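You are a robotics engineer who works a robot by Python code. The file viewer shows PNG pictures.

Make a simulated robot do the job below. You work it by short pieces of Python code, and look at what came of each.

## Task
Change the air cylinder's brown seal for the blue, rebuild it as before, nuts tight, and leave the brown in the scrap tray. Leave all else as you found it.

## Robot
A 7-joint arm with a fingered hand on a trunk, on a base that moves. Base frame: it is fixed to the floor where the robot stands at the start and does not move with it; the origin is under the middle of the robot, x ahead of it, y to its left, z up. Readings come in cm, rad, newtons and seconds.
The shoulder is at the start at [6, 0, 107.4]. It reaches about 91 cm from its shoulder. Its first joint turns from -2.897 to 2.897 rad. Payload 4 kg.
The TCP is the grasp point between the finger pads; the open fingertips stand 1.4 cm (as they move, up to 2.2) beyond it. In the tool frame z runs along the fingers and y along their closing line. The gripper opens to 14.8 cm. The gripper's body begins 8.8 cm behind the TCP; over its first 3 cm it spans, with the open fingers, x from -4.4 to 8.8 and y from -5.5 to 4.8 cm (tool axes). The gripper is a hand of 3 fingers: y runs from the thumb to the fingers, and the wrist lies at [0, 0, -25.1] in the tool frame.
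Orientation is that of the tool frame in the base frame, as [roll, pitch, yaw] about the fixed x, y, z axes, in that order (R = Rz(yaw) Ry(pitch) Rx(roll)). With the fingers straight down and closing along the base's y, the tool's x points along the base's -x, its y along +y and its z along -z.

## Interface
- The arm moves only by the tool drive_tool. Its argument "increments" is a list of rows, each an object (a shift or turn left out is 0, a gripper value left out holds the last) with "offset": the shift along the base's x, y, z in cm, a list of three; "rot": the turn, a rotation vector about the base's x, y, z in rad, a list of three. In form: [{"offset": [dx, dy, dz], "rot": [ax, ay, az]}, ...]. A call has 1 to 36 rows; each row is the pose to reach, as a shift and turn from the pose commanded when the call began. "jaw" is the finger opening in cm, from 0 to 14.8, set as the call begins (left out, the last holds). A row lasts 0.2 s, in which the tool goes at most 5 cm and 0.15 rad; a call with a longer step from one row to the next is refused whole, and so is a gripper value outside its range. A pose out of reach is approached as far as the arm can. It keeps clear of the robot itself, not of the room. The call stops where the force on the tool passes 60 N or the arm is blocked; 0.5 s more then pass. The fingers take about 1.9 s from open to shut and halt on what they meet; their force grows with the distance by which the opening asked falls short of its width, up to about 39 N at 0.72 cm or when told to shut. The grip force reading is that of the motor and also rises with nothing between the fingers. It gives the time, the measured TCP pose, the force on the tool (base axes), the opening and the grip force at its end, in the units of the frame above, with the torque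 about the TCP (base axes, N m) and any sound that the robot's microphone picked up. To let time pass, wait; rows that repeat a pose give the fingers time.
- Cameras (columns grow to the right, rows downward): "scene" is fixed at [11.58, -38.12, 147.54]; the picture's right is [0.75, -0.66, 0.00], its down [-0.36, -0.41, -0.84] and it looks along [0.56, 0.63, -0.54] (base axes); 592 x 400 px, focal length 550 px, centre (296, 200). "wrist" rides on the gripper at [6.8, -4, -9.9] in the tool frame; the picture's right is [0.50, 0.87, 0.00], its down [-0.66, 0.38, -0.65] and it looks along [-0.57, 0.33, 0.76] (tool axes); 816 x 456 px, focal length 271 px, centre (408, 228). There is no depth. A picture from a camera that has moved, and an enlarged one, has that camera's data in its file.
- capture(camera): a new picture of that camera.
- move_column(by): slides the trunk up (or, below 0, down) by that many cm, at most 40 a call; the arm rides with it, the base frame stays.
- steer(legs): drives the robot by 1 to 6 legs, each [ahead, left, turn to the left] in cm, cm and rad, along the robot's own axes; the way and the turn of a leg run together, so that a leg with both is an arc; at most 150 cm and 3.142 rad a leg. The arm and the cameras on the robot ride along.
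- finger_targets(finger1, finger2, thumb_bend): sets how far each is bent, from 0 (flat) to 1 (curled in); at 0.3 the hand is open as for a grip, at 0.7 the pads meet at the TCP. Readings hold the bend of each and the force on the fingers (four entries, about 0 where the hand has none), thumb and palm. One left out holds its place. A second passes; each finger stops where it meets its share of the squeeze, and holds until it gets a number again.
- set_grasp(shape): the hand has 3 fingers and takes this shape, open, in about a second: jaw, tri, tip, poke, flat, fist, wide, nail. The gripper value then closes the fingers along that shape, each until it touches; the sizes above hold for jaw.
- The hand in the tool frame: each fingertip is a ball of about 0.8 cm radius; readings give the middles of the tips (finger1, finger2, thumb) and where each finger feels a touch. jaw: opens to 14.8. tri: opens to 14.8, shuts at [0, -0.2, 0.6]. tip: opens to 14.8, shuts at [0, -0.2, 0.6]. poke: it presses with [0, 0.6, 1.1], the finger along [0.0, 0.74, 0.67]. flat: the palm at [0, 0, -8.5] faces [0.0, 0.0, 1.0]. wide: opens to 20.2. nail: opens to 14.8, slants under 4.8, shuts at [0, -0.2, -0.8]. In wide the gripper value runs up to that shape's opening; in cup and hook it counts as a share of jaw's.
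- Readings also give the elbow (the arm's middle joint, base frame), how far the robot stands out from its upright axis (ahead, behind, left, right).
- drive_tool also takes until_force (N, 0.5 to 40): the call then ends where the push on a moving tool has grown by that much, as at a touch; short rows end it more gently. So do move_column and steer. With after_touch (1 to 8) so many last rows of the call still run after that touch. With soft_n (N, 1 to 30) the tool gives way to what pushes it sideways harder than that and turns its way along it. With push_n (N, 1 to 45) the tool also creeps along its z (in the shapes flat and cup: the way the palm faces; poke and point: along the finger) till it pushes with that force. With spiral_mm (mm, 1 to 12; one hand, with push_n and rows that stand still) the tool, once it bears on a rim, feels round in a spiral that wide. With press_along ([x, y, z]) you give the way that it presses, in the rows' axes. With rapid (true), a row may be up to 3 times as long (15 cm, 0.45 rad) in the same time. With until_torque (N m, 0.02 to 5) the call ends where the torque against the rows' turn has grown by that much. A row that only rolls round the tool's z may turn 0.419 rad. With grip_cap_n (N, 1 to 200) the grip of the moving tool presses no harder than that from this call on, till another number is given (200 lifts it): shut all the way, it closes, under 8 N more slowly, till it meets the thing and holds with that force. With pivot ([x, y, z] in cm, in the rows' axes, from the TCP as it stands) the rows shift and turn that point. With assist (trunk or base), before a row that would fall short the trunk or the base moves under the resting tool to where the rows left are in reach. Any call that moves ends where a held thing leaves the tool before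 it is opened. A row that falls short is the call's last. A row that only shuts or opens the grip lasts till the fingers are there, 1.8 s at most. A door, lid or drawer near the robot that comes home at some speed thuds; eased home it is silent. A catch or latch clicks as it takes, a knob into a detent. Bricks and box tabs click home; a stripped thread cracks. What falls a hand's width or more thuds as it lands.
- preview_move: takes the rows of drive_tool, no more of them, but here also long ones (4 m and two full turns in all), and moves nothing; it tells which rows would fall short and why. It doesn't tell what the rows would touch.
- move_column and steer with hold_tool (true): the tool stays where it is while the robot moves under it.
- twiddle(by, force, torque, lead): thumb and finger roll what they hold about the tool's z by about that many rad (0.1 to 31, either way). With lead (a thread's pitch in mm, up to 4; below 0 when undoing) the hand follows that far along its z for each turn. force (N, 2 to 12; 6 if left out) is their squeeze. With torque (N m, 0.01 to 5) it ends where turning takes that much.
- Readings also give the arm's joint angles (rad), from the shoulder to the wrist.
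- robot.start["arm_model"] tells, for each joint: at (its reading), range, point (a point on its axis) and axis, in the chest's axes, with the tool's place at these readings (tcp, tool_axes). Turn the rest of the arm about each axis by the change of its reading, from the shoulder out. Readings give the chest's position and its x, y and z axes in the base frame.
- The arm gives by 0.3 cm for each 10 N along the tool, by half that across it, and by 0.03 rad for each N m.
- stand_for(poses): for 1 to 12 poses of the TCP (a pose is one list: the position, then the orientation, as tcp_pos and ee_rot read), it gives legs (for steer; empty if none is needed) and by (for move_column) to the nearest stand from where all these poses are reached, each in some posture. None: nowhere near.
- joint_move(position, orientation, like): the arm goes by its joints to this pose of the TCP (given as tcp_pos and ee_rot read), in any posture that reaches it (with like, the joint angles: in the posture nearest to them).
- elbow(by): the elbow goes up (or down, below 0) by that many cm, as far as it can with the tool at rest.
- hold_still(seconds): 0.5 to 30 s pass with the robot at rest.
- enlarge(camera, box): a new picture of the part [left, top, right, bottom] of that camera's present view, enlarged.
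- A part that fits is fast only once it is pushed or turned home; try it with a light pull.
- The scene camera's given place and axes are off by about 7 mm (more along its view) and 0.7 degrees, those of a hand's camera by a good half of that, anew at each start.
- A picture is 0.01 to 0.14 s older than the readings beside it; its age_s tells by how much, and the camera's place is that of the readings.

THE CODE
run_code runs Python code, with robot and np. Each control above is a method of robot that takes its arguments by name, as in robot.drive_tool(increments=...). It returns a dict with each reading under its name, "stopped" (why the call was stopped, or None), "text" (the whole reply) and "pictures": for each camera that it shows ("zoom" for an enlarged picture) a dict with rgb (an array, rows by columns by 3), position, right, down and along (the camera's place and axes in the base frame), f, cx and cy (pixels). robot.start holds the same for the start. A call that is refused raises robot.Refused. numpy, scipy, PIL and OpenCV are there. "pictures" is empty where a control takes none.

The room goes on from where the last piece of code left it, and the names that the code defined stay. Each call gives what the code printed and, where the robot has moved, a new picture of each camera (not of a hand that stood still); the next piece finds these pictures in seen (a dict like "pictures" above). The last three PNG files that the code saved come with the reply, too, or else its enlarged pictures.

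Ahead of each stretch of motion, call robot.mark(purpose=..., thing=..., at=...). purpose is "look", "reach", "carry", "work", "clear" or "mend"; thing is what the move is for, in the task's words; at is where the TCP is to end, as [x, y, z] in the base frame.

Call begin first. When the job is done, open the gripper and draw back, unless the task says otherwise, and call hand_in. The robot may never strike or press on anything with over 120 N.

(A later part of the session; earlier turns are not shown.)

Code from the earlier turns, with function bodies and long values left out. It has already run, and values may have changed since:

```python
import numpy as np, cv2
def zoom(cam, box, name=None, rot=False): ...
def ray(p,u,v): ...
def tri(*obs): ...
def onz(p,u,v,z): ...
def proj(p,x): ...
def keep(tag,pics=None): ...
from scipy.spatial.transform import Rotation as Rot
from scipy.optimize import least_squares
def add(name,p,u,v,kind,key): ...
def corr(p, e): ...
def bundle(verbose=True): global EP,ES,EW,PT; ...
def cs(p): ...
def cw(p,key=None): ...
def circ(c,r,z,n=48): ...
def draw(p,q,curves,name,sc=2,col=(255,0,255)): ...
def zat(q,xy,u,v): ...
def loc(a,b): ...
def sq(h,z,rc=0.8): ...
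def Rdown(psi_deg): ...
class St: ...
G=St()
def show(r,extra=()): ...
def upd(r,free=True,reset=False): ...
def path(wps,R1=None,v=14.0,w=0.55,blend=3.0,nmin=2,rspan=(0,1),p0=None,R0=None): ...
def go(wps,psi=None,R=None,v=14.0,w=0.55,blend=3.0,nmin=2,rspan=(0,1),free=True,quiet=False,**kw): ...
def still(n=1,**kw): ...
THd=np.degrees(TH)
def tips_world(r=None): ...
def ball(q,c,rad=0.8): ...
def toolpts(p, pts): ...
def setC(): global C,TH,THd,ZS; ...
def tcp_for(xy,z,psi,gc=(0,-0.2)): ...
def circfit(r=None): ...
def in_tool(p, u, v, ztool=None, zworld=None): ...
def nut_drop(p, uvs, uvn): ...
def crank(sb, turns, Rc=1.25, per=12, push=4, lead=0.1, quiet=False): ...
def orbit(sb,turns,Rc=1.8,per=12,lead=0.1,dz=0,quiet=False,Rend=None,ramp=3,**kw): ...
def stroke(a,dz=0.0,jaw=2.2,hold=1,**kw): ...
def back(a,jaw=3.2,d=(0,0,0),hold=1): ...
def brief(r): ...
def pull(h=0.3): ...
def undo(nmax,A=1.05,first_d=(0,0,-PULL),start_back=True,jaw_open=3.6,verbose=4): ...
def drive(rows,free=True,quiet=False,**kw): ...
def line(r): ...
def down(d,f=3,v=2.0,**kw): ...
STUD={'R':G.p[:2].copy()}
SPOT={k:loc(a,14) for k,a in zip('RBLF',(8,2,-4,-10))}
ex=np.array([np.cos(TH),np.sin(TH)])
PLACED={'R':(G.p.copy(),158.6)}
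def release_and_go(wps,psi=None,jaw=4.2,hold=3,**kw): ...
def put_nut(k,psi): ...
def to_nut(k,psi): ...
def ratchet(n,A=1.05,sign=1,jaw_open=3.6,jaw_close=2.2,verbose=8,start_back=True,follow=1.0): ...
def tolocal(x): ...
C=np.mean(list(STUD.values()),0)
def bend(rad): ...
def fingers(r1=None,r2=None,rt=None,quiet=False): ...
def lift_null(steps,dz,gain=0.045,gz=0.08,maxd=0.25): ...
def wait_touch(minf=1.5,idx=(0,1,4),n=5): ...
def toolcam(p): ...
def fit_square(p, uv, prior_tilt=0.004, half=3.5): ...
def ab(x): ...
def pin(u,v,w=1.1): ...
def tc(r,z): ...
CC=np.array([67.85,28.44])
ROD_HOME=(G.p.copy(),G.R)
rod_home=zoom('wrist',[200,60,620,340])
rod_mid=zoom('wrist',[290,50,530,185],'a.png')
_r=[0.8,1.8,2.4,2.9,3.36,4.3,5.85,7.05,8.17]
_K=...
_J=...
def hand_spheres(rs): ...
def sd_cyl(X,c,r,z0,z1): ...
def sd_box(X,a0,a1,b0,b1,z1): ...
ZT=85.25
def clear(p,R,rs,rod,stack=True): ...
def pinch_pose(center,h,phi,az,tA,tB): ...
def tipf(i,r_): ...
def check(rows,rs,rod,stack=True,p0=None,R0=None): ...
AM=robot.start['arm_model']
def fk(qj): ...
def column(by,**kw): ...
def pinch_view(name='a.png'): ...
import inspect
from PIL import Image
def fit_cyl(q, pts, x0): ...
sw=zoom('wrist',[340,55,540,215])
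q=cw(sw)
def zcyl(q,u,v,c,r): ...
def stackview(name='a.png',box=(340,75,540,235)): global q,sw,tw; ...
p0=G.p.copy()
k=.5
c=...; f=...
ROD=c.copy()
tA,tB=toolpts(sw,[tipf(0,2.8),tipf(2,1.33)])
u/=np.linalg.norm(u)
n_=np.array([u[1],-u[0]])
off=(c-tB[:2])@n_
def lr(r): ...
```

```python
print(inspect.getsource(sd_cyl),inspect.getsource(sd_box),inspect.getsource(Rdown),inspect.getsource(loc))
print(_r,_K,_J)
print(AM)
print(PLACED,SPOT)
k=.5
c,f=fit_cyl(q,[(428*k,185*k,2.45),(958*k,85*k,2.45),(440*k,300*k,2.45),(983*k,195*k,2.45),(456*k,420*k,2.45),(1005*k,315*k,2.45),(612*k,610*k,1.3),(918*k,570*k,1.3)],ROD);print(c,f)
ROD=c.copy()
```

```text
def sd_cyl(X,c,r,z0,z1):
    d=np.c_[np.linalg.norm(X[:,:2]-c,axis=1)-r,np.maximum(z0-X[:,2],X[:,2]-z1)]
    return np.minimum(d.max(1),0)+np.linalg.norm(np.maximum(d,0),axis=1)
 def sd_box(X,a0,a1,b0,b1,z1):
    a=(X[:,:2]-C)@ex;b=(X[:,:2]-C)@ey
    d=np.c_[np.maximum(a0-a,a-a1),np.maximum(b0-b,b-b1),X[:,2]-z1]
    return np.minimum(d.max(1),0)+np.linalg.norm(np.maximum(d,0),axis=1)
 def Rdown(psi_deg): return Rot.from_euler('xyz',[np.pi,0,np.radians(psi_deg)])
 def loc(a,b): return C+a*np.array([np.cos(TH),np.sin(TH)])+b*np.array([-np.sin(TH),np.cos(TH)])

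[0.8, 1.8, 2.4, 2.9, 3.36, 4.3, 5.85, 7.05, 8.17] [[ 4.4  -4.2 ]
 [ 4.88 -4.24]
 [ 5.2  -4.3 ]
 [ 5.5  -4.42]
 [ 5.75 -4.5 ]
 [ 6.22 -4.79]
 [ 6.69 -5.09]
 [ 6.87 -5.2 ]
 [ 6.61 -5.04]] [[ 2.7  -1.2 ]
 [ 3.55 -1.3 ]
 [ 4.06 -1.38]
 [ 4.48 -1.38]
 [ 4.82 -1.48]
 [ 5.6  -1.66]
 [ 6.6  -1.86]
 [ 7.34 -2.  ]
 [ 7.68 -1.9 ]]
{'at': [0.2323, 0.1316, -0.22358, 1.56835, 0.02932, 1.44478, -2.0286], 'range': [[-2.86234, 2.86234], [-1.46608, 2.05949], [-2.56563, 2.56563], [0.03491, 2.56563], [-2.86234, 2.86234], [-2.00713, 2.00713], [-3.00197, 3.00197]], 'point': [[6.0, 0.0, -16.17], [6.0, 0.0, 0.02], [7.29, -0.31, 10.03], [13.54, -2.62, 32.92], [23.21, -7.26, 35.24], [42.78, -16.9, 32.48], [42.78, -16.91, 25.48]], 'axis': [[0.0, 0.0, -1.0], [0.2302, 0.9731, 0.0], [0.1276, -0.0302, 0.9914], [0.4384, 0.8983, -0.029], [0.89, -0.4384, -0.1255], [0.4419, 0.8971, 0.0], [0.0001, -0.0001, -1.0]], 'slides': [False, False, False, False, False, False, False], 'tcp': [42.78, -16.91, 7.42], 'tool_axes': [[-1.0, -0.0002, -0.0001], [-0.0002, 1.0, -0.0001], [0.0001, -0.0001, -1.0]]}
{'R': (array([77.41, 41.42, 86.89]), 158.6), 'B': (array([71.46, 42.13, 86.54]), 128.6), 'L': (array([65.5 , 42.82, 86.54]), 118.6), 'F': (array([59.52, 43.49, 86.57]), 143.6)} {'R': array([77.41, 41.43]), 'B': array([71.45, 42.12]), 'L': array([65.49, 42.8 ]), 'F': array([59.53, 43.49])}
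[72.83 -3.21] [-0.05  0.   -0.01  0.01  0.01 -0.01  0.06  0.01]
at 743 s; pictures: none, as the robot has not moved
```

```python
TUBEXY=np.array([70.63,49.3])+0.7*Rdown(143.9).apply([0,1,0])[:2];print(TUBEXY,tolocal([*TUBEXY,0]))
from functools import lru_cache
@lru_cache(None)
def hs(rs): return hand_spheres(rs)
def clear2(p,R,rs,rod=None,top=94.25):
    P,Rr,N=hs(tuple(np.round(rs,2)));X=p+R.apply(P);out={}
    obs={'rod':sd_cyl(X,CC,0.7,89,103.5),'table':sd_box(X,-15.5,35,-39.5,38.5,ZT),'cap':sd_box(X,-2.8,8.9,-21.3,-11.7,ZT+2.85),'boss':sd_cyl(X,loc(4.1,-16.5),1.6,ZT,ZT+4.5),
         'tray':sd_box(X,13.6,25.5,-28.5,-13,ZT+3.4),'block':sd_box(X,-4.7,4.7,-4.7,4.7,89.05),'port':sd_box(X,-7.5,-4.7,-0.8,0.8,88.5),'plate':sd_box(X,-9,7.5,-8.5,8.5,86.6),
         'tube':sd_cyl(X,TUBEXY,2.9,ZT,ZT+8.5),'nuts':np.min([sd_cyl(X,SPOT[k],1.2,ZT,ZT+1.6) for k in SPOT],0),
         'ties':np.min([sd_cyl(X,STUD[k],0.3,89,101.72) for k in STUD],0),'sheet':13.0-(X[:,:2]-C)@ex+0.3*(X[:,2]-ZT)}
    for k,d in obs.items():
        d=d-Rr;j=d.argmin();out[k]=(round(float(d[j]),2),str(N[j]))
    return out
def radii(L,ratio):
    # rA/rB=ratio, 120 deg apart, tip distance L
    rB=L/np.sqrt(ratio**2+ratio+1);return ratio*rB,rB
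def cand(pair,phi,az,ratio,D,h,r3=8.17,opn=0.0):
    rA,rB=radii(D+1.0,ratio);rs=[r3]*3;rs[pair[0]]=rA+opn;rs[pair[1]]=rB+opn
    p,R=pinch_pose(CC,h,phi,az,tipf(pair[0],rA),tipf(pair[1],rB));return p,R,rs
res=[]
for pair in ((0,2),(2,1),(1,0),(2,0),(1,2),(0,1)):
  for phi in (35,45,55,65,75):
    for da in range(-40,41,10):
      for ratio in (1,):
        az=THd+90+da;m=9
        for D,h in ((4.9,90.65),(2.6,93.8)):
            for opn in (0,0.6):
                p,R,rs=cand(pair,phi,az,ratio,D,h,opn=opn);c_=clear2(p,R,rs)
                c_.pop('rod') if False else None
                kk=min((k for k in c_ if not(k=='rod' and c_[k][1].endswith('l2'))),key=lambda k:c_[k][0])
                if c_[kk][0]<m: m=c_[kk][0];w=(kk,c_[kk][1],D,opn)
        res.append((m,pair,phi,da,ratio,w))
res.sort(key=lambda x:-x[0])
for x in res[:30]: print(x)
```

```text
[71.04 49.87] [ 0.65 21.59  0.  ]
(-1.28, (1, 2), 35, 10, 1, ('ties', 'f1l0', 2.6, 0.6))
(-1.28, (0, 1), 35, 10, 1, ('ties', 'f0l0', 2.6, 0.6))
(-1.32, (2, 0), 35, -10, 1, ('rod', 'cam', 4.9, 0))
(-1.32, (2, 0), 35, 10, 1, ('rod', 'cam', 4.9, 0))
(-1.32, (1, 2), 35, -10, 1, ('ties', 'f2l0', 2.6, 0.6))
(-1.32, (0, 1), 35, -10, 1, ('ties', 'f1l0', 2.6, 0.6))
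(-1.41, (2, 0), 35, 0, 1, ('ties', 'f0l0', 2.6, 0))
(-1.41, (1, 2), 35, 0, 1, ('ties', 'f2l0', 2.6, 0))
(-1.41, (0, 1), 35, 0, 1, ('ties', 'f1l0', 2.6, 0))
(-1.64, (2, 0), 35, -20, 1, ('plate', 'f1l2', 4.9, 0))
(-1.64, (2, 0), 35, 20, 1, ('plate', 'f1l2', 4.9, 0))
(-1.64, (1, 2), 35, -20, 1, ('plate', 'f0l2', 4.9, 0))
(-1.64, (1, 2), 35, 20, 1, ('plate', 'f0l2', 4.9, 0))
(-1.64, (0, 1), 35, -20, 1, ('plate', 'f2l2', 4.9, 0))
(-1.64, (0, 1), 35, 20, 1, ('plate', 'f2l2', 4.9, 0))
(-1.7, (0, 2), 55, -40, 1, ('rod', 'f1l0', 4.9, 0))
(-1.7, (0, 2), 55, -30, 1, ('rod', 'f1l0', 4.9, 0))
(-1.7, (0, 2), 55, -20, 1, ('rod', 'f1l0', 4.9, 0))
(-1.7, (0, 2), 55, -10, 1, ('rod', 'f1l0', 4.9, 0))
(-1.7, (0, 2), 55, 0, 1, ('rod', 'f1l0', 4.9, 0))
(-1.7, (0, 2), 55, 10, 1, ('rod', 'f1l0', 4.9, 0))
(-1.7, (0, 2), 55, 20, 1, ('rod', 'f1l0', 4.9, 0))
(-1.7, (0, 2), 55, 30, 1, ('rod', 'f1l0', 4.9, 0))
(-1.7, (0, 2), 55, 40, 1, ('rod', 'f1l0', 4.9, 0))
(-1.7, (2, 1), 55, -40, 1, ('rod', 'f0l0', 4.9, 0))
(-1.7, (2, 1), 55, -30, 1, ('rod', 'f0l0', 4.9, 0))
(-1.7, (2, 1), 55, -20, 1, ('rod', 'f0l0', 4.9, 0))
(-1.7, (2, 1), 55, -10, 1, ('rod', 'f0l0', 4.9, 0))
(-1.7, (2, 1), 55, 0, 1, ('rod', 'f0l0', 4.9, 0))
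(-1.7, (2, 1), 55, 10, 1, ('rod', 'f0l0', 4.9, 0))
at 743 s; pictures: none, as the robot has not moved
```

```python
def score(pair,phi,az,ratio,cases=((4.9,90.65),(2.6,93.8)),opns=(0,0.6),r3=8.17):
    m=9
    for D,h in cases:
        for opn in opns:
            p,R,rs=cand(pair,phi,az,ratio,D,h,r3=r3,opn=opn);c_=clear2(p,R,rs)
            if c_['rod'][1].endswith('l2') and c_['rod'][0]>0: c_.pop('rod')
            kk=min(c_,key=lambda k:c_[k][0])
            if c_[kk][0]<m: m=c_[kk][0];w=(kk,c_[kk][1],D,opn)
    return m,w
import time;t0=time.time()
res=[]
for pair in ((0,2),(2,1),(1,0)):
  for phi in (45,55,65,75,85):
    for da in range(-40,41,10):
      for ratio in (1/4,1/2.5,2.5,4):
        m,w=score(pair,phi,THd+90+da,ratio,opns=(0,))
        res.append((m,pair,phi,da,round(ratio,2),w))
res.sort(key=lambda x:-x[0])
for x in res[:30]: print(x)
print(time.time()-t0)
```

```text
(0.17, (0, 2), 65, -40, 2.5, ('block', 'f2l1', 4.9, 0))
(0.17, (2, 1), 65, -40, 2.5, ('block', 'f1l1', 4.9, 0))
(0.17, (1, 0), 65, -40, 2.5, ('block', 'f0l1', 4.9, 0))
(0.13, (0, 2), 65, -40, 0.4, ('ties', 'f1l1', 4.9, 0))
(0.13, (2, 1), 65, -40, 0.4, ('ties', 'f0l1', 4.9, 0))
(0.13, (1, 0), 65, -40, 0.4, ('ties', 'f2l1', 4.9, 0))
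(-0.08, (0, 2), 65, 40, 0.4, ('sheet', 'wrist', 4.9, 0))
(-0.08, (2, 1), 65, 40, 0.4, ('sheet', 'wrist', 4.9, 0))
(-0.08, (1, 0), 65, 40, 0.4, ('sheet', 'wrist', 4.9, 0))
(-0.22, (0, 2), 75, -40, 0.4, ('block', 'f0l1', 4.9, 0))
(-0.22, (2, 1), 75, -40, 0.4, ('block', 'f2l1', 4.9, 0))
(-0.22, (2, 1), 75, -40, 2.5, ('block', 'f1l1', 4.9, 0))
(-0.22, (1, 0), 75, -40, 0.4, ('block', 'f1l1', 4.9, 0))
(-0.22, (1, 0), 75, -40, 2.5, ('block', 'f0l1', 4.9, 0))
(-0.25, (0, 2), 55, -30, 2.5, ('ties', 'f2l2', 4.9, 0))
(-0.25, (2, 1), 55, -30, 2.5, ('ties', 'f1l2', 4.9, 0))
(-0.25, (1, 0), 55, -30, 2.5, ('ties', 'f0l2', 4.9, 0))
(-0.26, (0, 2), 65, -30, 2.5, ('ties', 'f2l2', 4.9, 0))
(-0.26, (2, 1), 65, -30, 2.5, ('ties', 'f1l2', 4.9, 0))
(-0.26, (1, 0), 65, -30, 2.5, ('ties', 'f0l2', 4.9, 0))
(-0.3, (0, 2), 75, -30, 2.5, ('ties', 'f2l2', 4.9, 0))
(-0.3, (2, 1), 75, -30, 2.5, ('ties', 'f1l2', 4.9, 0))
(-0.3, (1, 0), 75, -30, 2.5, ('ties', 'f0l2', 4.9, 0))
(-0.32, (0, 2), 55, -40, 2.5, ('ties', 'palm', 4.9, 0))
(-0.35, (2, 1), 45, 40, 0.4, ('ties', 'palm', 4.9, 0))
(-0.36, (0, 2), 55, 30, 0.4, ('ties', 'f0l2', 4.9, 0))
(-0.36, (2, 1), 55, 30, 0.4, ('ties', 'f2l2', 4.9, 0))
(-0.36, (2, 1), 65, 30, 0.4, ('ties', 'f2l2', 4.9, 0))
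(-0.36, (1, 0), 55, -30, 0.4, ('ties', 'palm', 4.9, 0))
(-0.36, (1, 0), 55, 30, 0.4, ('ties', 'f1l2', 4.9, 0))
1.06624174118042
at 743 s; pictures: none, as the robot has not moved
```

```python
t0=time.time()
best={}
for nm,case in (('brown',(4.9,90.65)),('cream',(4.9,91.65)),('red',(2.6,93.8))):
    res=[]
    for phi in range(30,91,5):
        for da in range(-55,56,5):
            for ratio in (1/3.5,1/2.8,1/2.2,1/1.7,1.7,2.2,2.8,3.5):
                m,w=score((0,2),phi,THd+90+da,ratio,cases=(case,),opns=(0,0.4))
                res.append((m,phi,da,round(ratio,2),w))
    res.sort(key=lambda x:-x[0]);best[nm]=res
    print(nm)
    for x in res[:14]: print('  ',x)
print(time.time()-t0)
```

```text
brown
   (0.2, 60, -40, 2.2, ('ties', 'palm', 4.9, 0))
   (0.18, 60, -45, 2.2, ('ties', 'palm', 4.9, 0))
   (0.18, 65, -45, 1.7, ('block', 'f2l1', 4.9, 0.4))
   (0.16, 65, -40, 1.7, ('ties', 'f2l2', 4.9, 0.4))
   (0.15, 65, -45, 0.59, ('ties', 'f1l0', 4.9, 0))
   (0.14, 60, -50, 0.45, ('ties', 'f0l2', 4.9, 0.4))
   (0.08, 60, -40, 0.45, ('ties', 'palm', 4.9, 0))
   (0.08, 65, -50, 0.59, ('ties', 'f0l2', 4.9, 0.4))
   (0.08, 65, -50, 2.2, ('block', 'f2l1', 4.9, 0.4))
   (0.08, 65, -40, 0.45, ('block', 'f0l1', 4.9, 0.4))
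   (0.07, 60, -50, 0.59, ('ties', 'palm', 4.9, 0))
   (0.06, 60, -45, 0.45, ('ties', 'palm', 4.9, 0))
   (0.06, 60, -40, 1.7, ('ties', 'palm', 4.9, 0))
   (0.06, 65, -45, 0.45, ('block', 'f0l1', 4.9, 0.4))
cream
   (0.38, 65, -45, 0.45, ('ties', 'f0l2', 4.9, 0.4))
   (0.37, 70, -45, 0.45, ('ties', 'f0l2', 4.9, 0.4))
   (0.34, 70, -45, 2.2, ('ties', 'f0l2', 4.9, 0.4))
   (0.33, 65, -45, 2.2, ('ties', 'f0l2', 4.9, 0.4))
   (0.26, 70, -45, 1.7, ('rod', 'f1l1', 4.9, 0))
   (0.21, 65, -45, 1.7, ('rod', 'f1l1', 4.9, 0))
   (0.2, 60, -40, 2.2, ('ties', 'palm', 4.9, 0))
   (0.2, 65, -40, 2.2, ('ties', 'f2l2', 4.9, 0.4))
   (0.19, 70, -45, 0.59, ('ties', 'f1l0', 4.9, 0))
   (0.19, 70, -40, 0.45, ('ties', 'f2l2', 4.9, 0.4))
   (0.19, 75, -40, 0.45, ('ties', 'f2l2', 4.9, 0.4))
   (0.18, 60, -45, 2.2, ('ties', 'palm', 4.9, 0))
   (0.18, 65, -40, 0.45, ('ties', 'f2l2', 4.9, 0.4))
   (0.18, 70, -40, 2.2, ('ties', 'f2l2', 4.9, 0.4))
red
   (0.99, 75, -40, 2.2, ('ties', 'f2l1', 2.6, 0.4))
   (0.9, 75, -50, 0.45, ('ties', 'f1l0', 2.6, 0))
   (0.82, 60, -40, 2.8, ('ties', 'palm', 2.6, 0))
   (0.82, 60, -35, 2.8, ('ties', 'f2l1', 2.6, 0.4))
   (0.78, 60, -50, 0.36, ('ties', 'f1l1', 2.6, 0))
   (0.77, 60, -45, 2.8, ('ties', 'f1l1', 2.6, 0))
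   (0.77, 75, -45, 2.2, ('ties', 'f1l0', 2.6, 0))
   (0.75, 60, -55, 0.36, ('ties', 'f0l1', 2.6, 0.4))
   (0.73, 65, -35, 2.8, ('ties', 'f1l1', 2.6, 0))
   (0.72, 60, -45, 0.36, ('ties', 'f1l1', 2.6, 0))
   (0.72, 65, -40, 2.8, ('ties', 'f1l1', 2.6, 0))
   (0.69, 65, -45, 2.8, ('ties', 'f1l1', 2.6, 0))
   (0.67, 65, -55, 0.36, ('ties', 'f1l1', 2.6, 0))
   (0.67, 65, -50, 0.36, ('ties', 'f1l1', 2.6, 0))
13.313459634780884
at 743 s; pictures: none, as the robot has not moved
```

```python
print(G.p,G.R.as_euler('xyz',degrees=True),ROD)
for psi in (120,130,143.9):
    rows=path([G.p+[0,0,3.5],[*ROD,97.15]],Rdown(psi),v=8,w=0.5,blend=2,rspan=(0.3,1))
    print(psi,len(rows),check(rows,(3.6,8.17,2.4),ROD,stack=False)['rod'],check(rows,(3.6,3.6,3.6),ROD,stack=False)['rod'],check(rows,(3.6,6,3.6),ROD,stack=False)['rod'])
    print(robot.preview_move(increments=rows)['text'][:300])
def fk2(qj,chest=(24.64,22.72,107.35),yaw=0.0):
    T=np.eye(4);pts=[]
    for a0,a,pt,axs in zip(AM['at'],qj,AM['point'],AM['axis']):
        pts.append(T[:3,:3]@np.array(pt)+T[:3,3])
        axs=np.array(axs)/np.linalg.norm(axs);Rm=Rot.from_rotvec(axs*(a-a0)).as_matrix();M=np.eye(4);M[:3,:3]=Rm;M[:3,3]=np.array(pt)-Rm@np.array(pt);T=T@M
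    p=T[:3,:3]@np.array(AM['tcp'])+T[:3,3];R=T[:3,:3]@np.array(AM['tool_axes']).T
    Rc=Rot.from_euler('z',yaw).as_matrix()
    return np.array(chest)+Rc@p,Rot.from_matrix(Rc@R),np.array(chest)+np.array(pts)@Rc.T
print(G.last['joint angles'],G.last['chest position'],G.last['tcp_pos'],fk2(G.last['joint angles'],G.last['chest position'])[0],G.last['elbow'],fk2(G.last['joint angles'],G.last['chest position'])[2])
```

```text
[72.82 -4.44 91.13] [148.97  28.18 121.99] [72.83 -3.21]
120 10 (0.73, 'f1l0', 0) (0.59, 'f1l0', 0) (0.74, 'f0l2', 0)
every row is in reach
fingertips at the last pose, as now bent (base frame): [[72.8, 0.0, 96.5], [79.9, -7.2, 96.6], [71.6, -3.9, 96.5]]
130 10 (0.73, 'f1l0', 0) (0.59, 'f1l0', 0) (0.74, 'f0l2', 0)
every row is in reach
fingertips at the last pose, as now bent (base frame): [[72.3, -0.1, 96.5], [80.6, -5.9, 96.6], [71.7, -4.1, 96.5]]
143.9 10 (0.73, 'f1l0', 0) (0.59, 'f1l0', 0) (0.74, 'f0l2', 0)
every row is in reach
fingertips at the last pose, as now bent (base frame): [[71.6, -0.3, 96.5], [81.0, -4.0, 96.6], [72.0, -4.3, 96.5]]
[1.564, 0.607, 0.949, 2.203, 1.007, -0.021, -2.571] [24.59, 22.77, 106.19] [72.99, -4.34, 91.25] [72.99 -3.9  91.02] [33.54, 1.65, 132.57] [[ 30.59  22.77  90.02]
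 [ 30.59  22.77 106.21]
 [ 30.62  17.01 114.5 ]
 [ 33.69   1.85 132.64]
 [ 42.25  -1.31 126.55]
 [ 56.68  -2.29 109.98]
 [ 61.23  -2.74 104.68]]
at 743 s; pictures: scene, wrist
```

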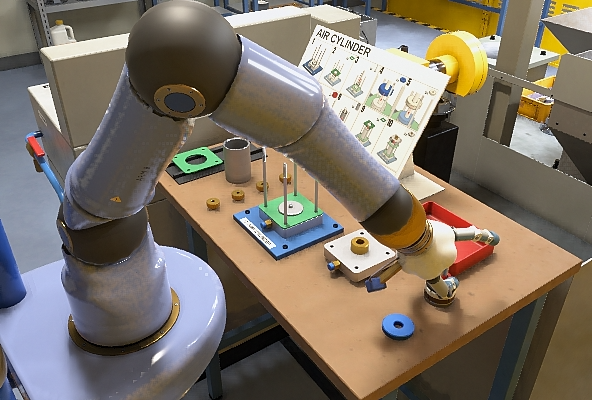

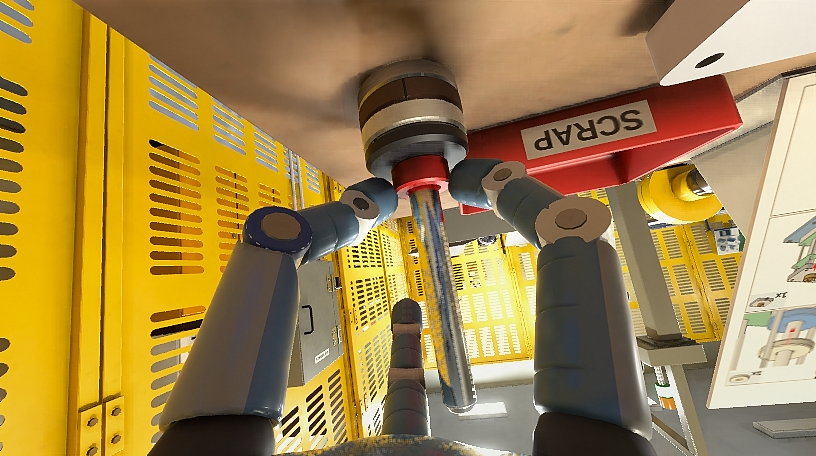

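```python
LO,HI=np.array(AM['range']).T
def ik(p,R,q0,chest=(24.64,22.72,107.35),wq=0.02):
    def res(qj):
        pp,RR,_=fk2(qj,chest);return np.r_[pp-p,20*(RR*R.inv()).as_rotvec(),wq*(qj-q0)]
    s=least_squares(res,np.clip(q0,LO+.06,HI-.06),bounds=(LO+0.05,HI-0.05));return s.x,np.linalg.norm(s.fun[:6])
def score2(pair,phi,az,ratio,cases,opns=(0,0.4)): return score(pair,phi,az,ratio,cases=cases,opns=opns)
for pair in ((0,2),(2,1),(1,0)):
  for side in (-1,1):
    res=[]
    for phi in (58,60,62,64,66,68):
        for da in (-48,-45,-42,-39):
            for ratio in (1/2.6,1/2.2,1/1.9,1.9,2.2,2.6):
                for sg in (1,):
                    az=THd+(90+da if side==1 else -90-da)
                    m,w=score2(pair,phi,az,ratio,((4.9,90.65),(4.9,91.65)))
                    res.append((m,phi,round(az,1),round(ratio,2),w))
    res.sort(key=lambda x:-x[0])
    print(pair,side)
    for x in res[:3]: print('   ',x)
    m,phi,az,ratio,w=res[0]
    p,R,rs=cand(pair,phi,az,ratio,4.9,91.65)
    for q0 in ([0,0.3,0,1.8,0,1.0,-2.0],[0,0.3,0,1.8,0,1.0,0.5],[-1,0.3,-0.5,2,1.5,0.8,-1],[1,0.3,0.5,2,-1.5,0.8,-1]):
        qj,e=ik(p,R,np.array(q0,float));print('      ik',qj.round(2),round(e,2),fk2(qj)[2][3].round(0))
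```

```text
(0, 2) -1
    (0.18, 62, np.float64(-54.6), 0.53, ('ties', 'palm', 4.9, 0))
    (0.18, 62, np.float64(-54.6), 2.2, ('ties', 'palm', 4.9, 0))
    (0.18, 64, np.float64(-54.6), 1.9, ('block', 'f2l1', 4.9, 0.4))
      ik [-0.71  0.55  0.06  2.24  1.87 -1.19 -1.59] 0.0 [ 46.  36. 134.]
      ik [-0.72  0.55  0.05  2.24 -1.27  1.18  1.55] 0.0 [ 46.  36. 134.]
      ik [-1.85  1.58 -1.5   2.24  0.8   0.69 -0.24] 0.0 [ 25.  56. 107.]
      ik [-0.19  0.67  0.66  2.24 -1.44  1.51  1.62] 0.0 [ 53.  29. 132.]
(0, 2) 1
    (0.25, 62, np.float64(38.4), 0.53, ('block', 'f0l1', 4.9, 0.4))
    (0.25, 62, np.float64(38.4), 1.9, ('block', 'f2l1', 4.9, 0.4))
    (0.24, 62, np.float64(41.4), 1.9, ('block', 'f2l1', 4.9, 0.4))
      ik [ 1.55  1.14  1.3   2.52  0.33 -0.03 -2.95] 4.37 [ 35.  -8. 121.]
      ik [ 1.49  0.98  1.21  2.52 -1.37 -0.16 -1.21] 4.38 [ 36.  -6. 125.]
      ik [-1.59 -1.14 -1.84  2.52  0.32 -0.03 -2.95] 4.37 [ 35.  -8. 121.]
      ik [ 1.55  1.14  1.3   2.52  0.33 -0.03 -2.95] 4.37 [ 35.  -8. 121.]
(2, 1) -1
    (0.2, 62, np.float64(-54.6), 2.2, ('block', 'f1l1', 4.9, 0.4))
    (0.18, 64, np.float64(-54.6), 1.9, ('block', 'f1l1', 4.9, 0.4))
    (0.17, 62, np.float64(-54.6), 0.45, ('block', 'f2l1', 4.9, 0.4))
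      ik [-0.62  0.52  0.17  2.33 -1.31  1.22 -2.18] 0.0 [ 46.  35. 135.]
      ik [ 1.26 -1.42  1.73  2.33  0.58  0.55  2.43] 0.0 [ 24.  56. 112.]
      ik [-1.67  0.87 -1.04  2.33  2.48 -0.58  0.45] 0.0 [ 31.  50. 128.]
      ik [-0.09  0.68  0.77  2.33 -1.46  1.56 -2.11] 0.0 [ 53.  27. 132.]
(2, 1) 1
    (0.25, 62, np.float64(38.4), 0.53, ('block', 'f2l1', 4.9, 0.4))
    (0.25, 62, np.float64(38.4), 1.9, ('block', 'f1l1', 4.9, 0.4))
    (0.24, 62, np.float64(41.4), 1.9, ('block', 'f1l1', 4.9, 0.4))
      ik [ 1.52  1.06  1.26  2.52  1.94  0.08 -2.45] 4.37 [ 36.  -7. 123.]
      ik [ 1.52  1.05  1.25  2.52  1.91  0.09 -2.42] 4.37 [ 36.  -7. 123.]
      ik [ 1.52  1.06  1.26  2.52  1.94  0.08 -2.45] 4.37 [ 36.  -7. 123.]
      ik [ 1.52  1.05  1.25  2.52  1.92  0.09 -2.42] 4.37 [ 36.  -7. 123.]
(1, 0) -1
    (0.22, 62, np.float64(-54.6), 0.53, ('ties', 'f0l2', 4.9, 0.4))
    (0.2, 62, np.float64(-54.6), 2.2, ('block', 'f0l1', 4.9, 0.4))
    (0.18, 64, np.float64(-54.6), 1.9, ('block', 'f0l1', 4.9, 0.4))
      ik [-0.75  0.55  0.01  2.24 -1.26  1.17 -0.55] 0.0 [ 46.  37. 134.]
      ik [-0.6   0.56  0.19  2.24 -1.31  1.25 -0.53] 0.0 [ 48.  35. 134.]
      ik [-1.79  1.22 -1.3   2.24  0.13  0.51 -1.74] 0.0 [ 27.  55. 118.]
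      ik [-0.14  0.69  0.71  2.24 -1.45  1.54 -0.47] 0.0 [ 54.  28. 132.]
(1, 0) 1
    (0.25, 62, np.float64(38.4), 0.53, ('block', 'f1l1', 4.9, 0.4))
    (0.25, 62, np.float64(38.4), 1.9, ('block', 'f0l1', 4.9, 0.4))
    (0.24, 62, np.float64(41.4), 1.9, ('block', 'f0l1', 4.9, 0.4))
      ik [-0.12  0.51 -0.58  2.52 -1.34 -1.27 -2.95] 4.38 [ 50.  23. 135.]
      ik [ 1.52  1.05  1.26  2.52  1.94  0.08 -0.35] 4.37 [ 36.  -7. 123.]
      ik [ 1.52  1.06  1.26  2.52  1.97  0.08 -0.38] 4.37 [ 36.  -7. 123.]
      ik [ 1.55  1.14  1.3   2.52 -2.81  0.03 -1.91] 4.37 [ 35.  -8. 121.]
at 743 s; pictures: none, as the robot has not moved
```

```python
robot.mark(purpose='mend',thing='piston rod',at=[*ROD,97.15])
r=go([G.p+[0,0,3.5],[*ROD,97.15]],psi=143.9,v=7,w=0.45,blend=2,rspan=(0.3,1),jaw=3.6,grip_cap_n=14)
r=still(2)
w=zoom('wrist',[290,100,530,350],'a.png')
q=cw(w)
draw(w,q,[circ(ROD,0.7,99.0),circ(ROD,0.45,99.35),circ(ROD,2.4,88.6),circ(ROD,1.3,89.9),circ(ROD,2.45,85.25)],'a.png',2)
```

```text
t=745.3 p=[72.9, -3.04, 97.14] cmd=[72.84 -3.18 97.15] rpy=[-179.7   -0.2  143.9] F=[0.1, 0.1, -0.3] T=[0.02, 0.01, 0.02] gap=3.42 ff=[0.1, 0.1, 0.0, 0.0] tips=[[2.19, 1.24, 0.62], [-2.12, 1.23, 0.63], [0.0, -2.61, 0.62]] j7=-1.504
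t=745.8 p=[72.91, -3.03, 97.14] cmd=[72.85 -3.16 97.15] rpy=[-179.9   -0.2  143.9] F=[0.4, 0.0, 0.7] T=[0.02, 0.01, -0.03] gap=3.52 ff=[0.1, 0.0, 0.1, 0.0] tips=[[2.26, 1.31, 0.62], [-2.18, 1.38, 0.62], [-0.02, -2.62, 0.55]] j7=-1.504 mean force=[-0.05, -0.1, 0.14]
at 746 s; pictures: scene, wrist, a.png
```

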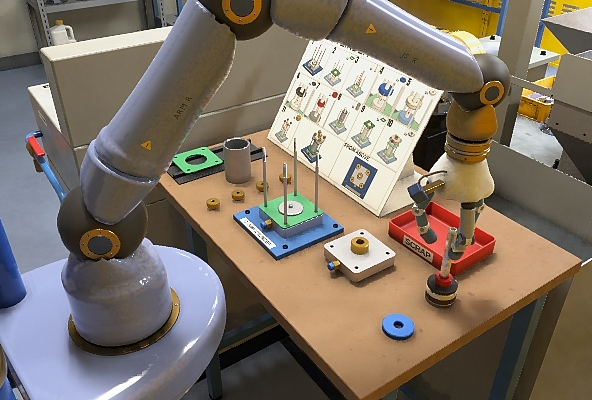

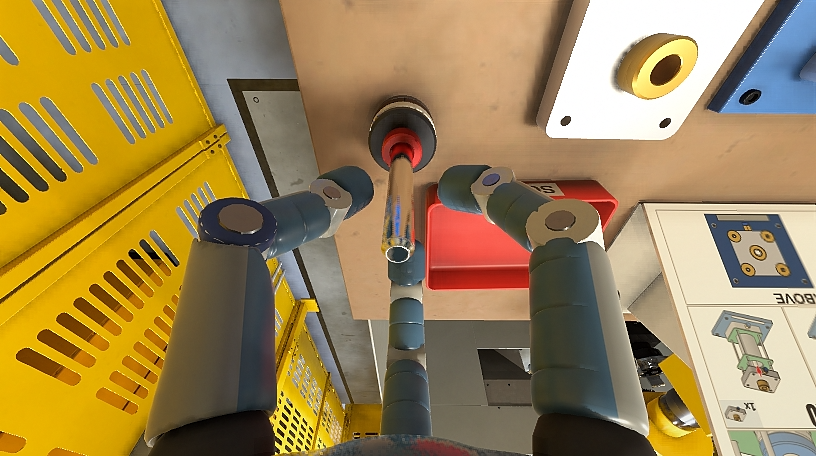

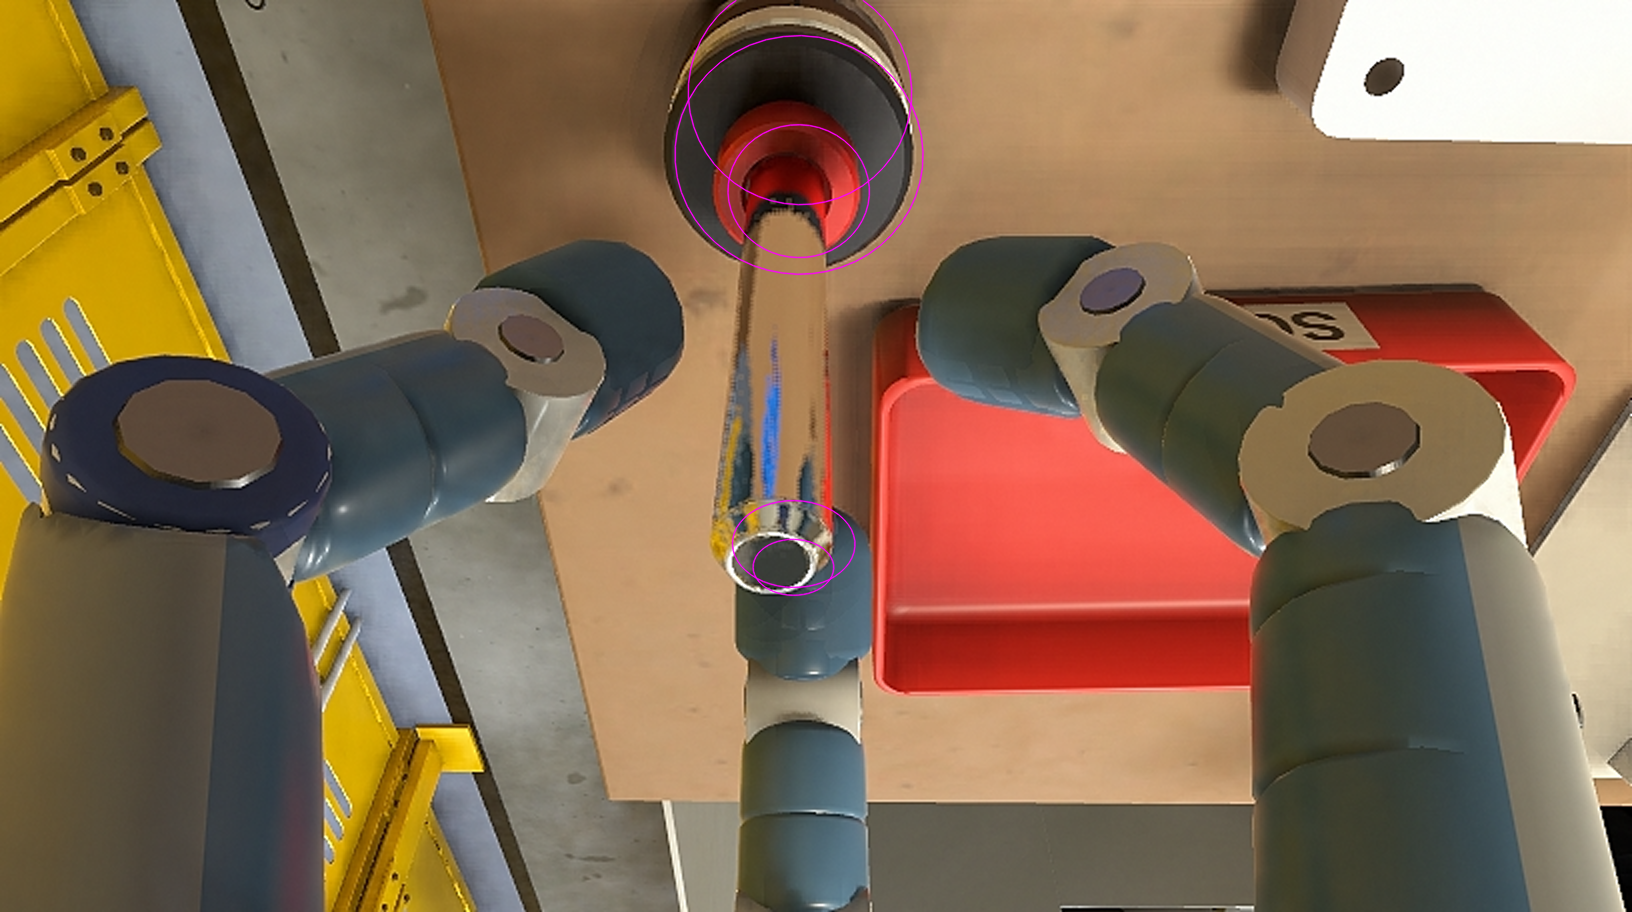

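```python
t_now=in_tool(w,771/2,563/2,-2.2);t_ref=in_tool(rod_home,800/2,623/2,-2.2);print(t_now,t_ref)
print('black',in_tool(w,789/2,146/2,97.15-88.6),in_tool(rod_home,806/2,258/2,101.3-92.8))
d=G.R.apply([*(t_now-t_ref)[:2],0]);print(d)
r=go([G.p+d],v=2,quiet=True)
r=still(2,jaw=0.8,free=False)
wait_touch(2.5)
r=still(2,free=False)
w=zoom('wrist',[290,100,530,350],'a.png')
```

```text
[-0.16 -0.33 -2.2 ] [ 0.15 -0.15 -2.2 ]
black [ 0.13 -0.43  8.55] [ 0.35 -0.2   8.5 ]
[ 0.14 -0.32 -0.  ]
t=747.7 p=[73.08, -3.48, 96.97] cmd=[73.   -3.46 97.14] rpy=[-179.9   -0.2  143.9] F=[-1.0, -1.7, 0.6] T=[0.0, -0.04, -0.01] gap=1.57 ff=[7.9, 6.1, 7.6, 0.1] tips=[[1.12, 0.58, 0.39], [-0.99, 0.54, 0.42], [0.03, -1.41, 0.47]] j7=-1.508 mean force=[-0.31, -0.12, 0.2] touch=[[0.59, 0.32, 0.4], [-0.47, 0.21, 0.4], [0.03, -0.79, 0.5]]
t=748.2 p=[73.08, -3.49, 96.98] cmd=[73.   -3.46 97.14] rpy=[-179.9   -0.2  143.9] F=[-1.1, 0.8, -0.3] T=[0.01, 0.03, -0.01] gap=1.53 ff=[7.6, 6.0, 7.7, 0.0] tips=[[1.12, 0.58, 0.39], [-0.99, 0.54, 0.42], [0.03, -1.41, 0.47]] j7=-1.508 mean force=[-1.09, -0.18, 0.35] touch=[[0.59, 0.29, 0.37], [-0.49, 0.27, 0.49], [-0.02, -0.87, 0.5]]
at 748 s; pictures: scene, wrist, a.png
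```

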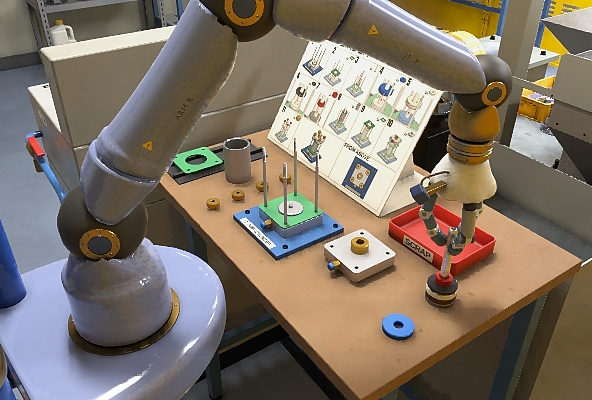

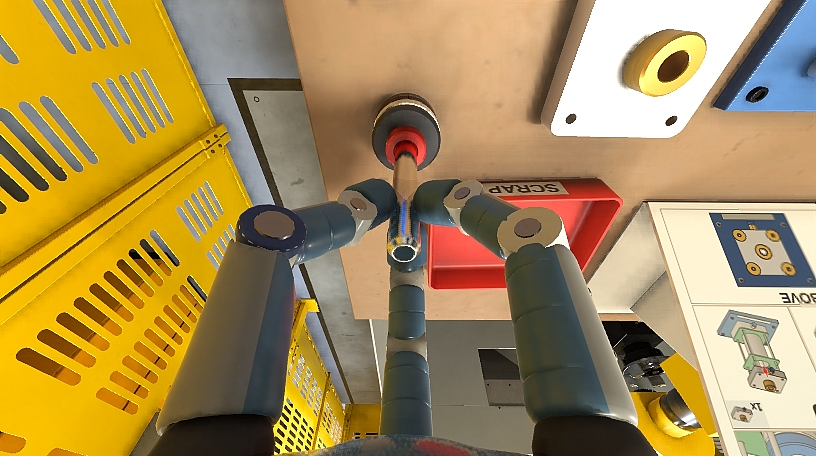

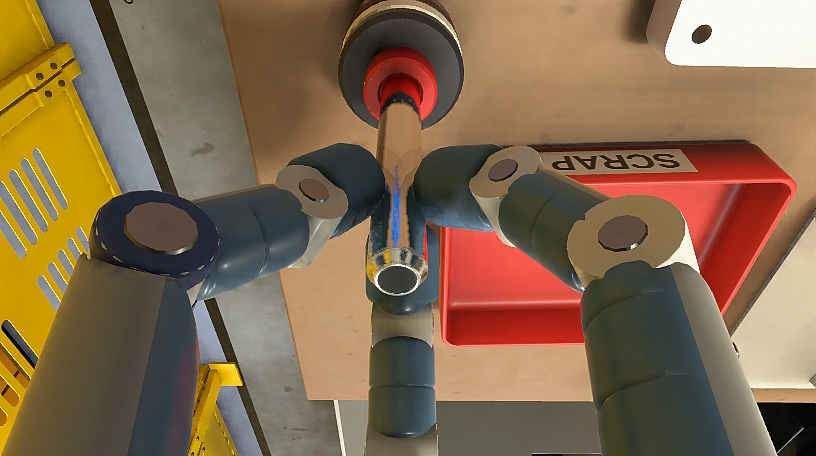

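```python
print(ROD_HOME)
H=np.array([67.89,28.47])
robot.mark(purpose='carry',thing='piston rod',at=[*H,101.3])
p=G.p.copy()
rows=path([[p[0],p[1],106],[69.3,15,115.8],[*H,115.8]],Rdown(143.9),v=13,blend=[4,5])
print(len(rows),robot.preview_move(increments=rows)['text'][:60])
r=drive(rows)
r=go([[*H,103.3]],v=8,until_force=None) if False else go([[*H,103.3]],v=8)
r=still(2,free=False)
w=zoom('wrist',[300,70,520,290],'a.png')
print(rod_home['f'],rod_home['cx'],rod_home['cy'],w['f'],w['cx'],w['cy'],rod_mid['f'],rod_mid['cx'],rod_mid['cy'],rod_mid['position'],rod_home['position'],w['position'])
Image.fromarray(w['rgb']).resize((1632,912),Image.LANCZOS).save('a.png')
```

```text
(array([ 67.89,  28.47, 101.3 ]), Rotation.from_matrix(array([[-0.81,  0.59,  0.  ],
                            [ 0.59,  0.81, -0.  ],
                            [-0.  ,  0.  , -1.  ]])))
17 every row is in reach
fingertips at the last pose, as now be
t=752.0 p=[67.82, 28.5, 115.82] cmd=[ 67.88  28.47 115.8 ] rpy=[179.9   0.1 143.9] F=[0.6, -0.3, -4.1] T=[0.0, -0.01, 0.01] gap=1.4 ff=[10.3, 9.6, 11.4, 0.0] tips=[[1.04, 0.64, 0.35], [-0.99, 0.54, 0.42], [0.04, -1.36, 0.51]] j7=-0.777 touch=[[0.54, 0.36, 0.4], [-0.44, 0.14, 0.42], [0.02, -0.77, 0.5]]
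t=754.0 p=[67.87, 28.52, 103.33] cmd=[ 67.89  28.48 103.3 ] rpy=[179.8   0.1 143.9] F=[-1.0, 0.5, -3.7] T=[-0.03, 0.0, -0.02] gap=1.4 ff=[10.3, 9.5, 11.4, 0.1] tips=[[1.04, 0.64, 0.35], [-0.99, 0.54, 0.42], [0.04, -1.36, 0.51]] j7=-0.761 touch=[[0.59, 0.32, 0.4], [-0.52, 0.12, 0.44], [-0.06, -0.81, 0.53]]
t=754.4 p=[67.89, 28.53, 103.35] cmd=[ 67.89  28.48 103.3 ] rpy=[179.8   0.1 143.9] F=[-0.4, -0.2, -4.1] T=[0.0, -0.01, 0.02] gap=1.4 ff=[10.3, 9.5, 11.4, 0.0] tips=[[1.04, 0.64, 0.35], [-0.99, 0.54, 0.42], [0.04, -1.36, 0.51]] j7=-0.761 mean force=[0.21, 0.0, -4.37] touch=[[0.65, 0.27, 0.4], [-0.45, 0.18, 0.44], [-0.05, -0.81, 0.47]]
441.8 404.7 273.6 562.3 403.9 327.5 916.3 401.2 601.2 [ 60.14  29.29 114.31] [ 60.13  29.29 111.18] [ 59.94  29.36 113.34]
at 754 s; pictures: scene, wrist, a.png
```

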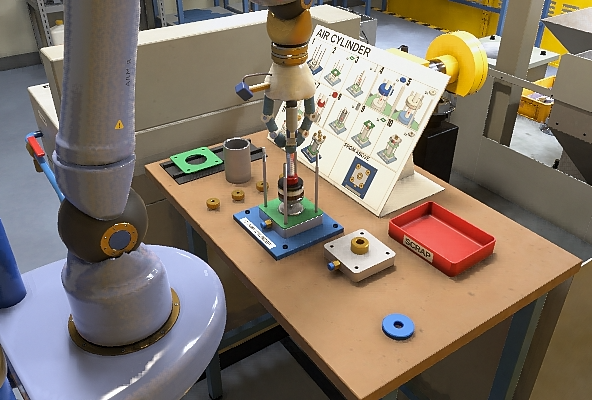

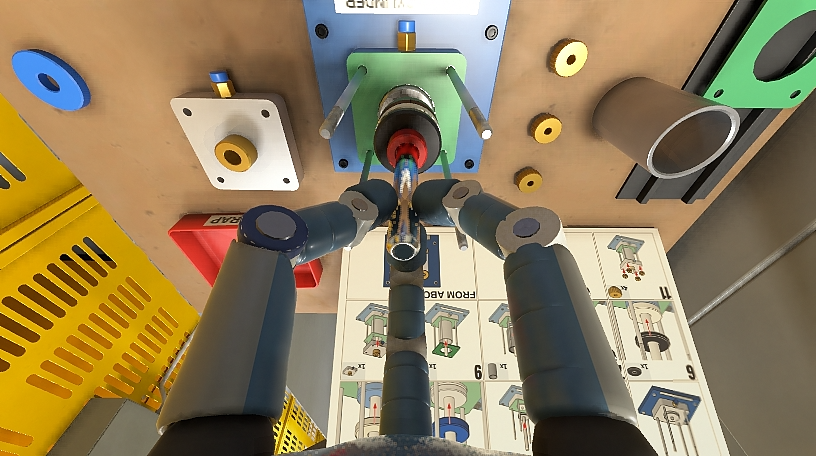

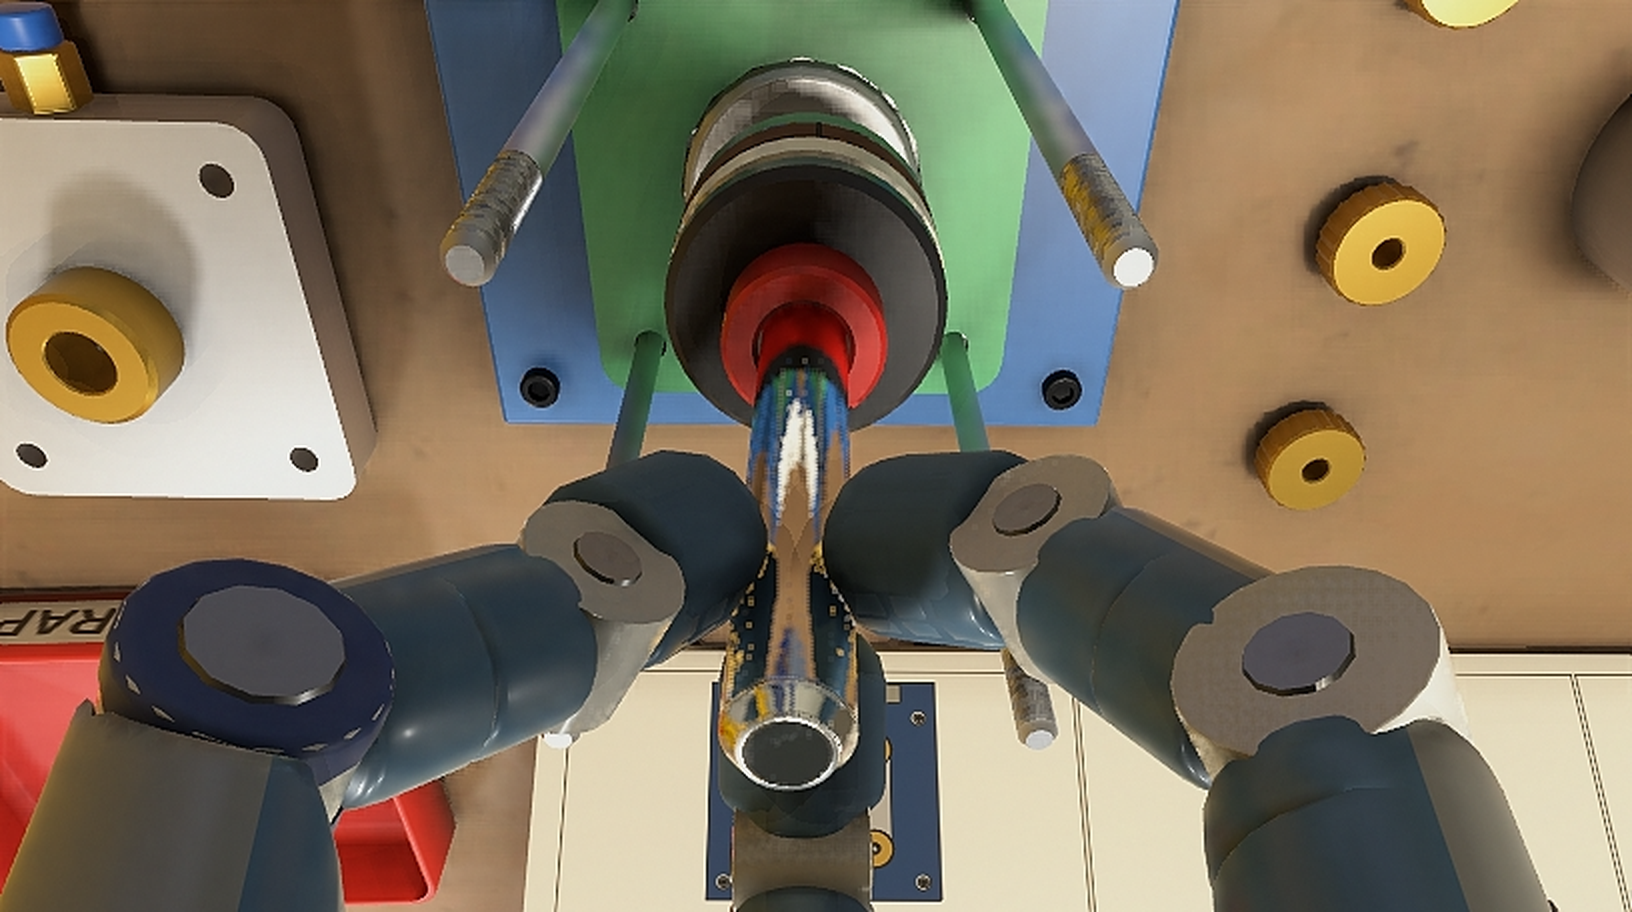

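```python
def fit_circ_tool(p,uv,r,z):
    P=np.array([in_tool(p,u,v,z)[:2] for u,v in uv]);s=least_squares(lambda c:np.linalg.norm(P-c,axis=1)-r,P.mean(0));return s.x,s.fun.round(2)
def fit_circ_free(p,uv,z):
    P=np.array([in_tool(p,u,v,z)[:2] for u,v in uv]);s=least_squares(lambda c:np.linalg.norm(P-c[:2],axis=1)-c[2],[*P.mean(0),2]);return s.x,s.fun.round(2)
xa,e=fit_square(w,{'F':np.array([466,263])/2,'L':np.array([1133,267])/2,'B':np.array([1039,739])/2,'R':np.array([558,739])/2});print(xa,e)
xb,e=fit_square(rod_home,{'F':np.array([502,299])/2,'L':np.array([1108,301])/2,'B':np.array([1013,696])/2,'R':np.array([595,694])/2});print(xb,e)
ca=fit_circ_free(w,np.array([(665,300),(946,300),(806,165),(748,425),(855,428),(700,205),(912,205)])/2,8.5);print(ca)
cb=fit_circ_free(rod_home,np.array([(696,258),(916,258),(806,153),(762,357),(846,358),(724,185),(889,185)])/2,8.5);print(cb)
print(in_tool(w,789/2,752/2,-2.2),in_tool(rod_home,800/2,623/2,-2.2))
```

```text
[-0.03 -0.03  1.68  2.63  0.   -0.  ] 0.5774200127381164
[ 0.08 -0.05 -0.34  2.62 -0.   -0.  ] 0.6197151125498976
(array([0.01, 0.04, 2.43]), array([-0.03, -0.03, -0.03,  0.01,  0.01,  0.03,  0.04]))
(array([ 0.18, -0.1 ,  2.38]), array([-0.01, -0.02, -0.03,  0.01, -0.01,  0.02,  0.03]))
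[ 0.11 -0.21 -2.2 ] [ 0.15 -0.15 -2.2 ]
at 754 s; pictures: none, as the robot has not moved
```

```python
d=G.R.apply([0.10,-0.17,0]);print(d)
p=G.p+d
rows=path([p+[0,0,-0.8],p+[0,0,-2.4]],v=2,blend=0.3)
r=drive(rows,free=False,until_force=5)
r=still(3,free=False)
w=zoom('wrist',[300,70,520,290]);Image.fromarray(w['rgb']).resize((1632,912),Image.LANCZOS).save('a.png')
```

```text
[-0.18 -0.08 -0.  ]
t=756.6 p=[67.73, 28.44, 101.14] cmd=[ 67.71  28.4  101.14] rpy=[179.8   0.1 143.9] F=[0.4, 0.4, -1.6] T=[0.02, -0.03, 0.0] gap=1.41 ff=[10.8, 10.4, 12.4, 0.0] tips=[[1.04, 0.64, 0.35], [-0.99, 0.54, 0.42], [0.04, -1.36, 0.51]] j7=-0.759 touch=[[0.63, 0.29, 0.35], [-0.67, 0.18, 0.39], [-0.03, -0.78, 0.44]] STOP:stopped in row 7: the force on the tool changed by as much as was asked; the commanded pos
t=757.2 p=[67.64, 28.5, 101.2] cmd=[ 67.71  28.4  101.14] rpy=[179.8   0.1 143.9] F=[0.3, 1.1, -2.1] T=[0.01, 0.01, 0.02] gap=1.41 ff=[10.8, 10.5, 12.3, 0.0] tips=[[1.04, 0.64, 0.35], [-0.99, 0.54, 0.42], [0.04, -1.36, 0.51]] j7=-0.761 mean force=[0.5, 0.28, -1.77] touch=[[0.61, 0.33, 0.46], [-0.54, 0.19, 0.43], [0.02, -0.76, 0.55]]
at 757 s; pictures: scene, wrist, a.png
```

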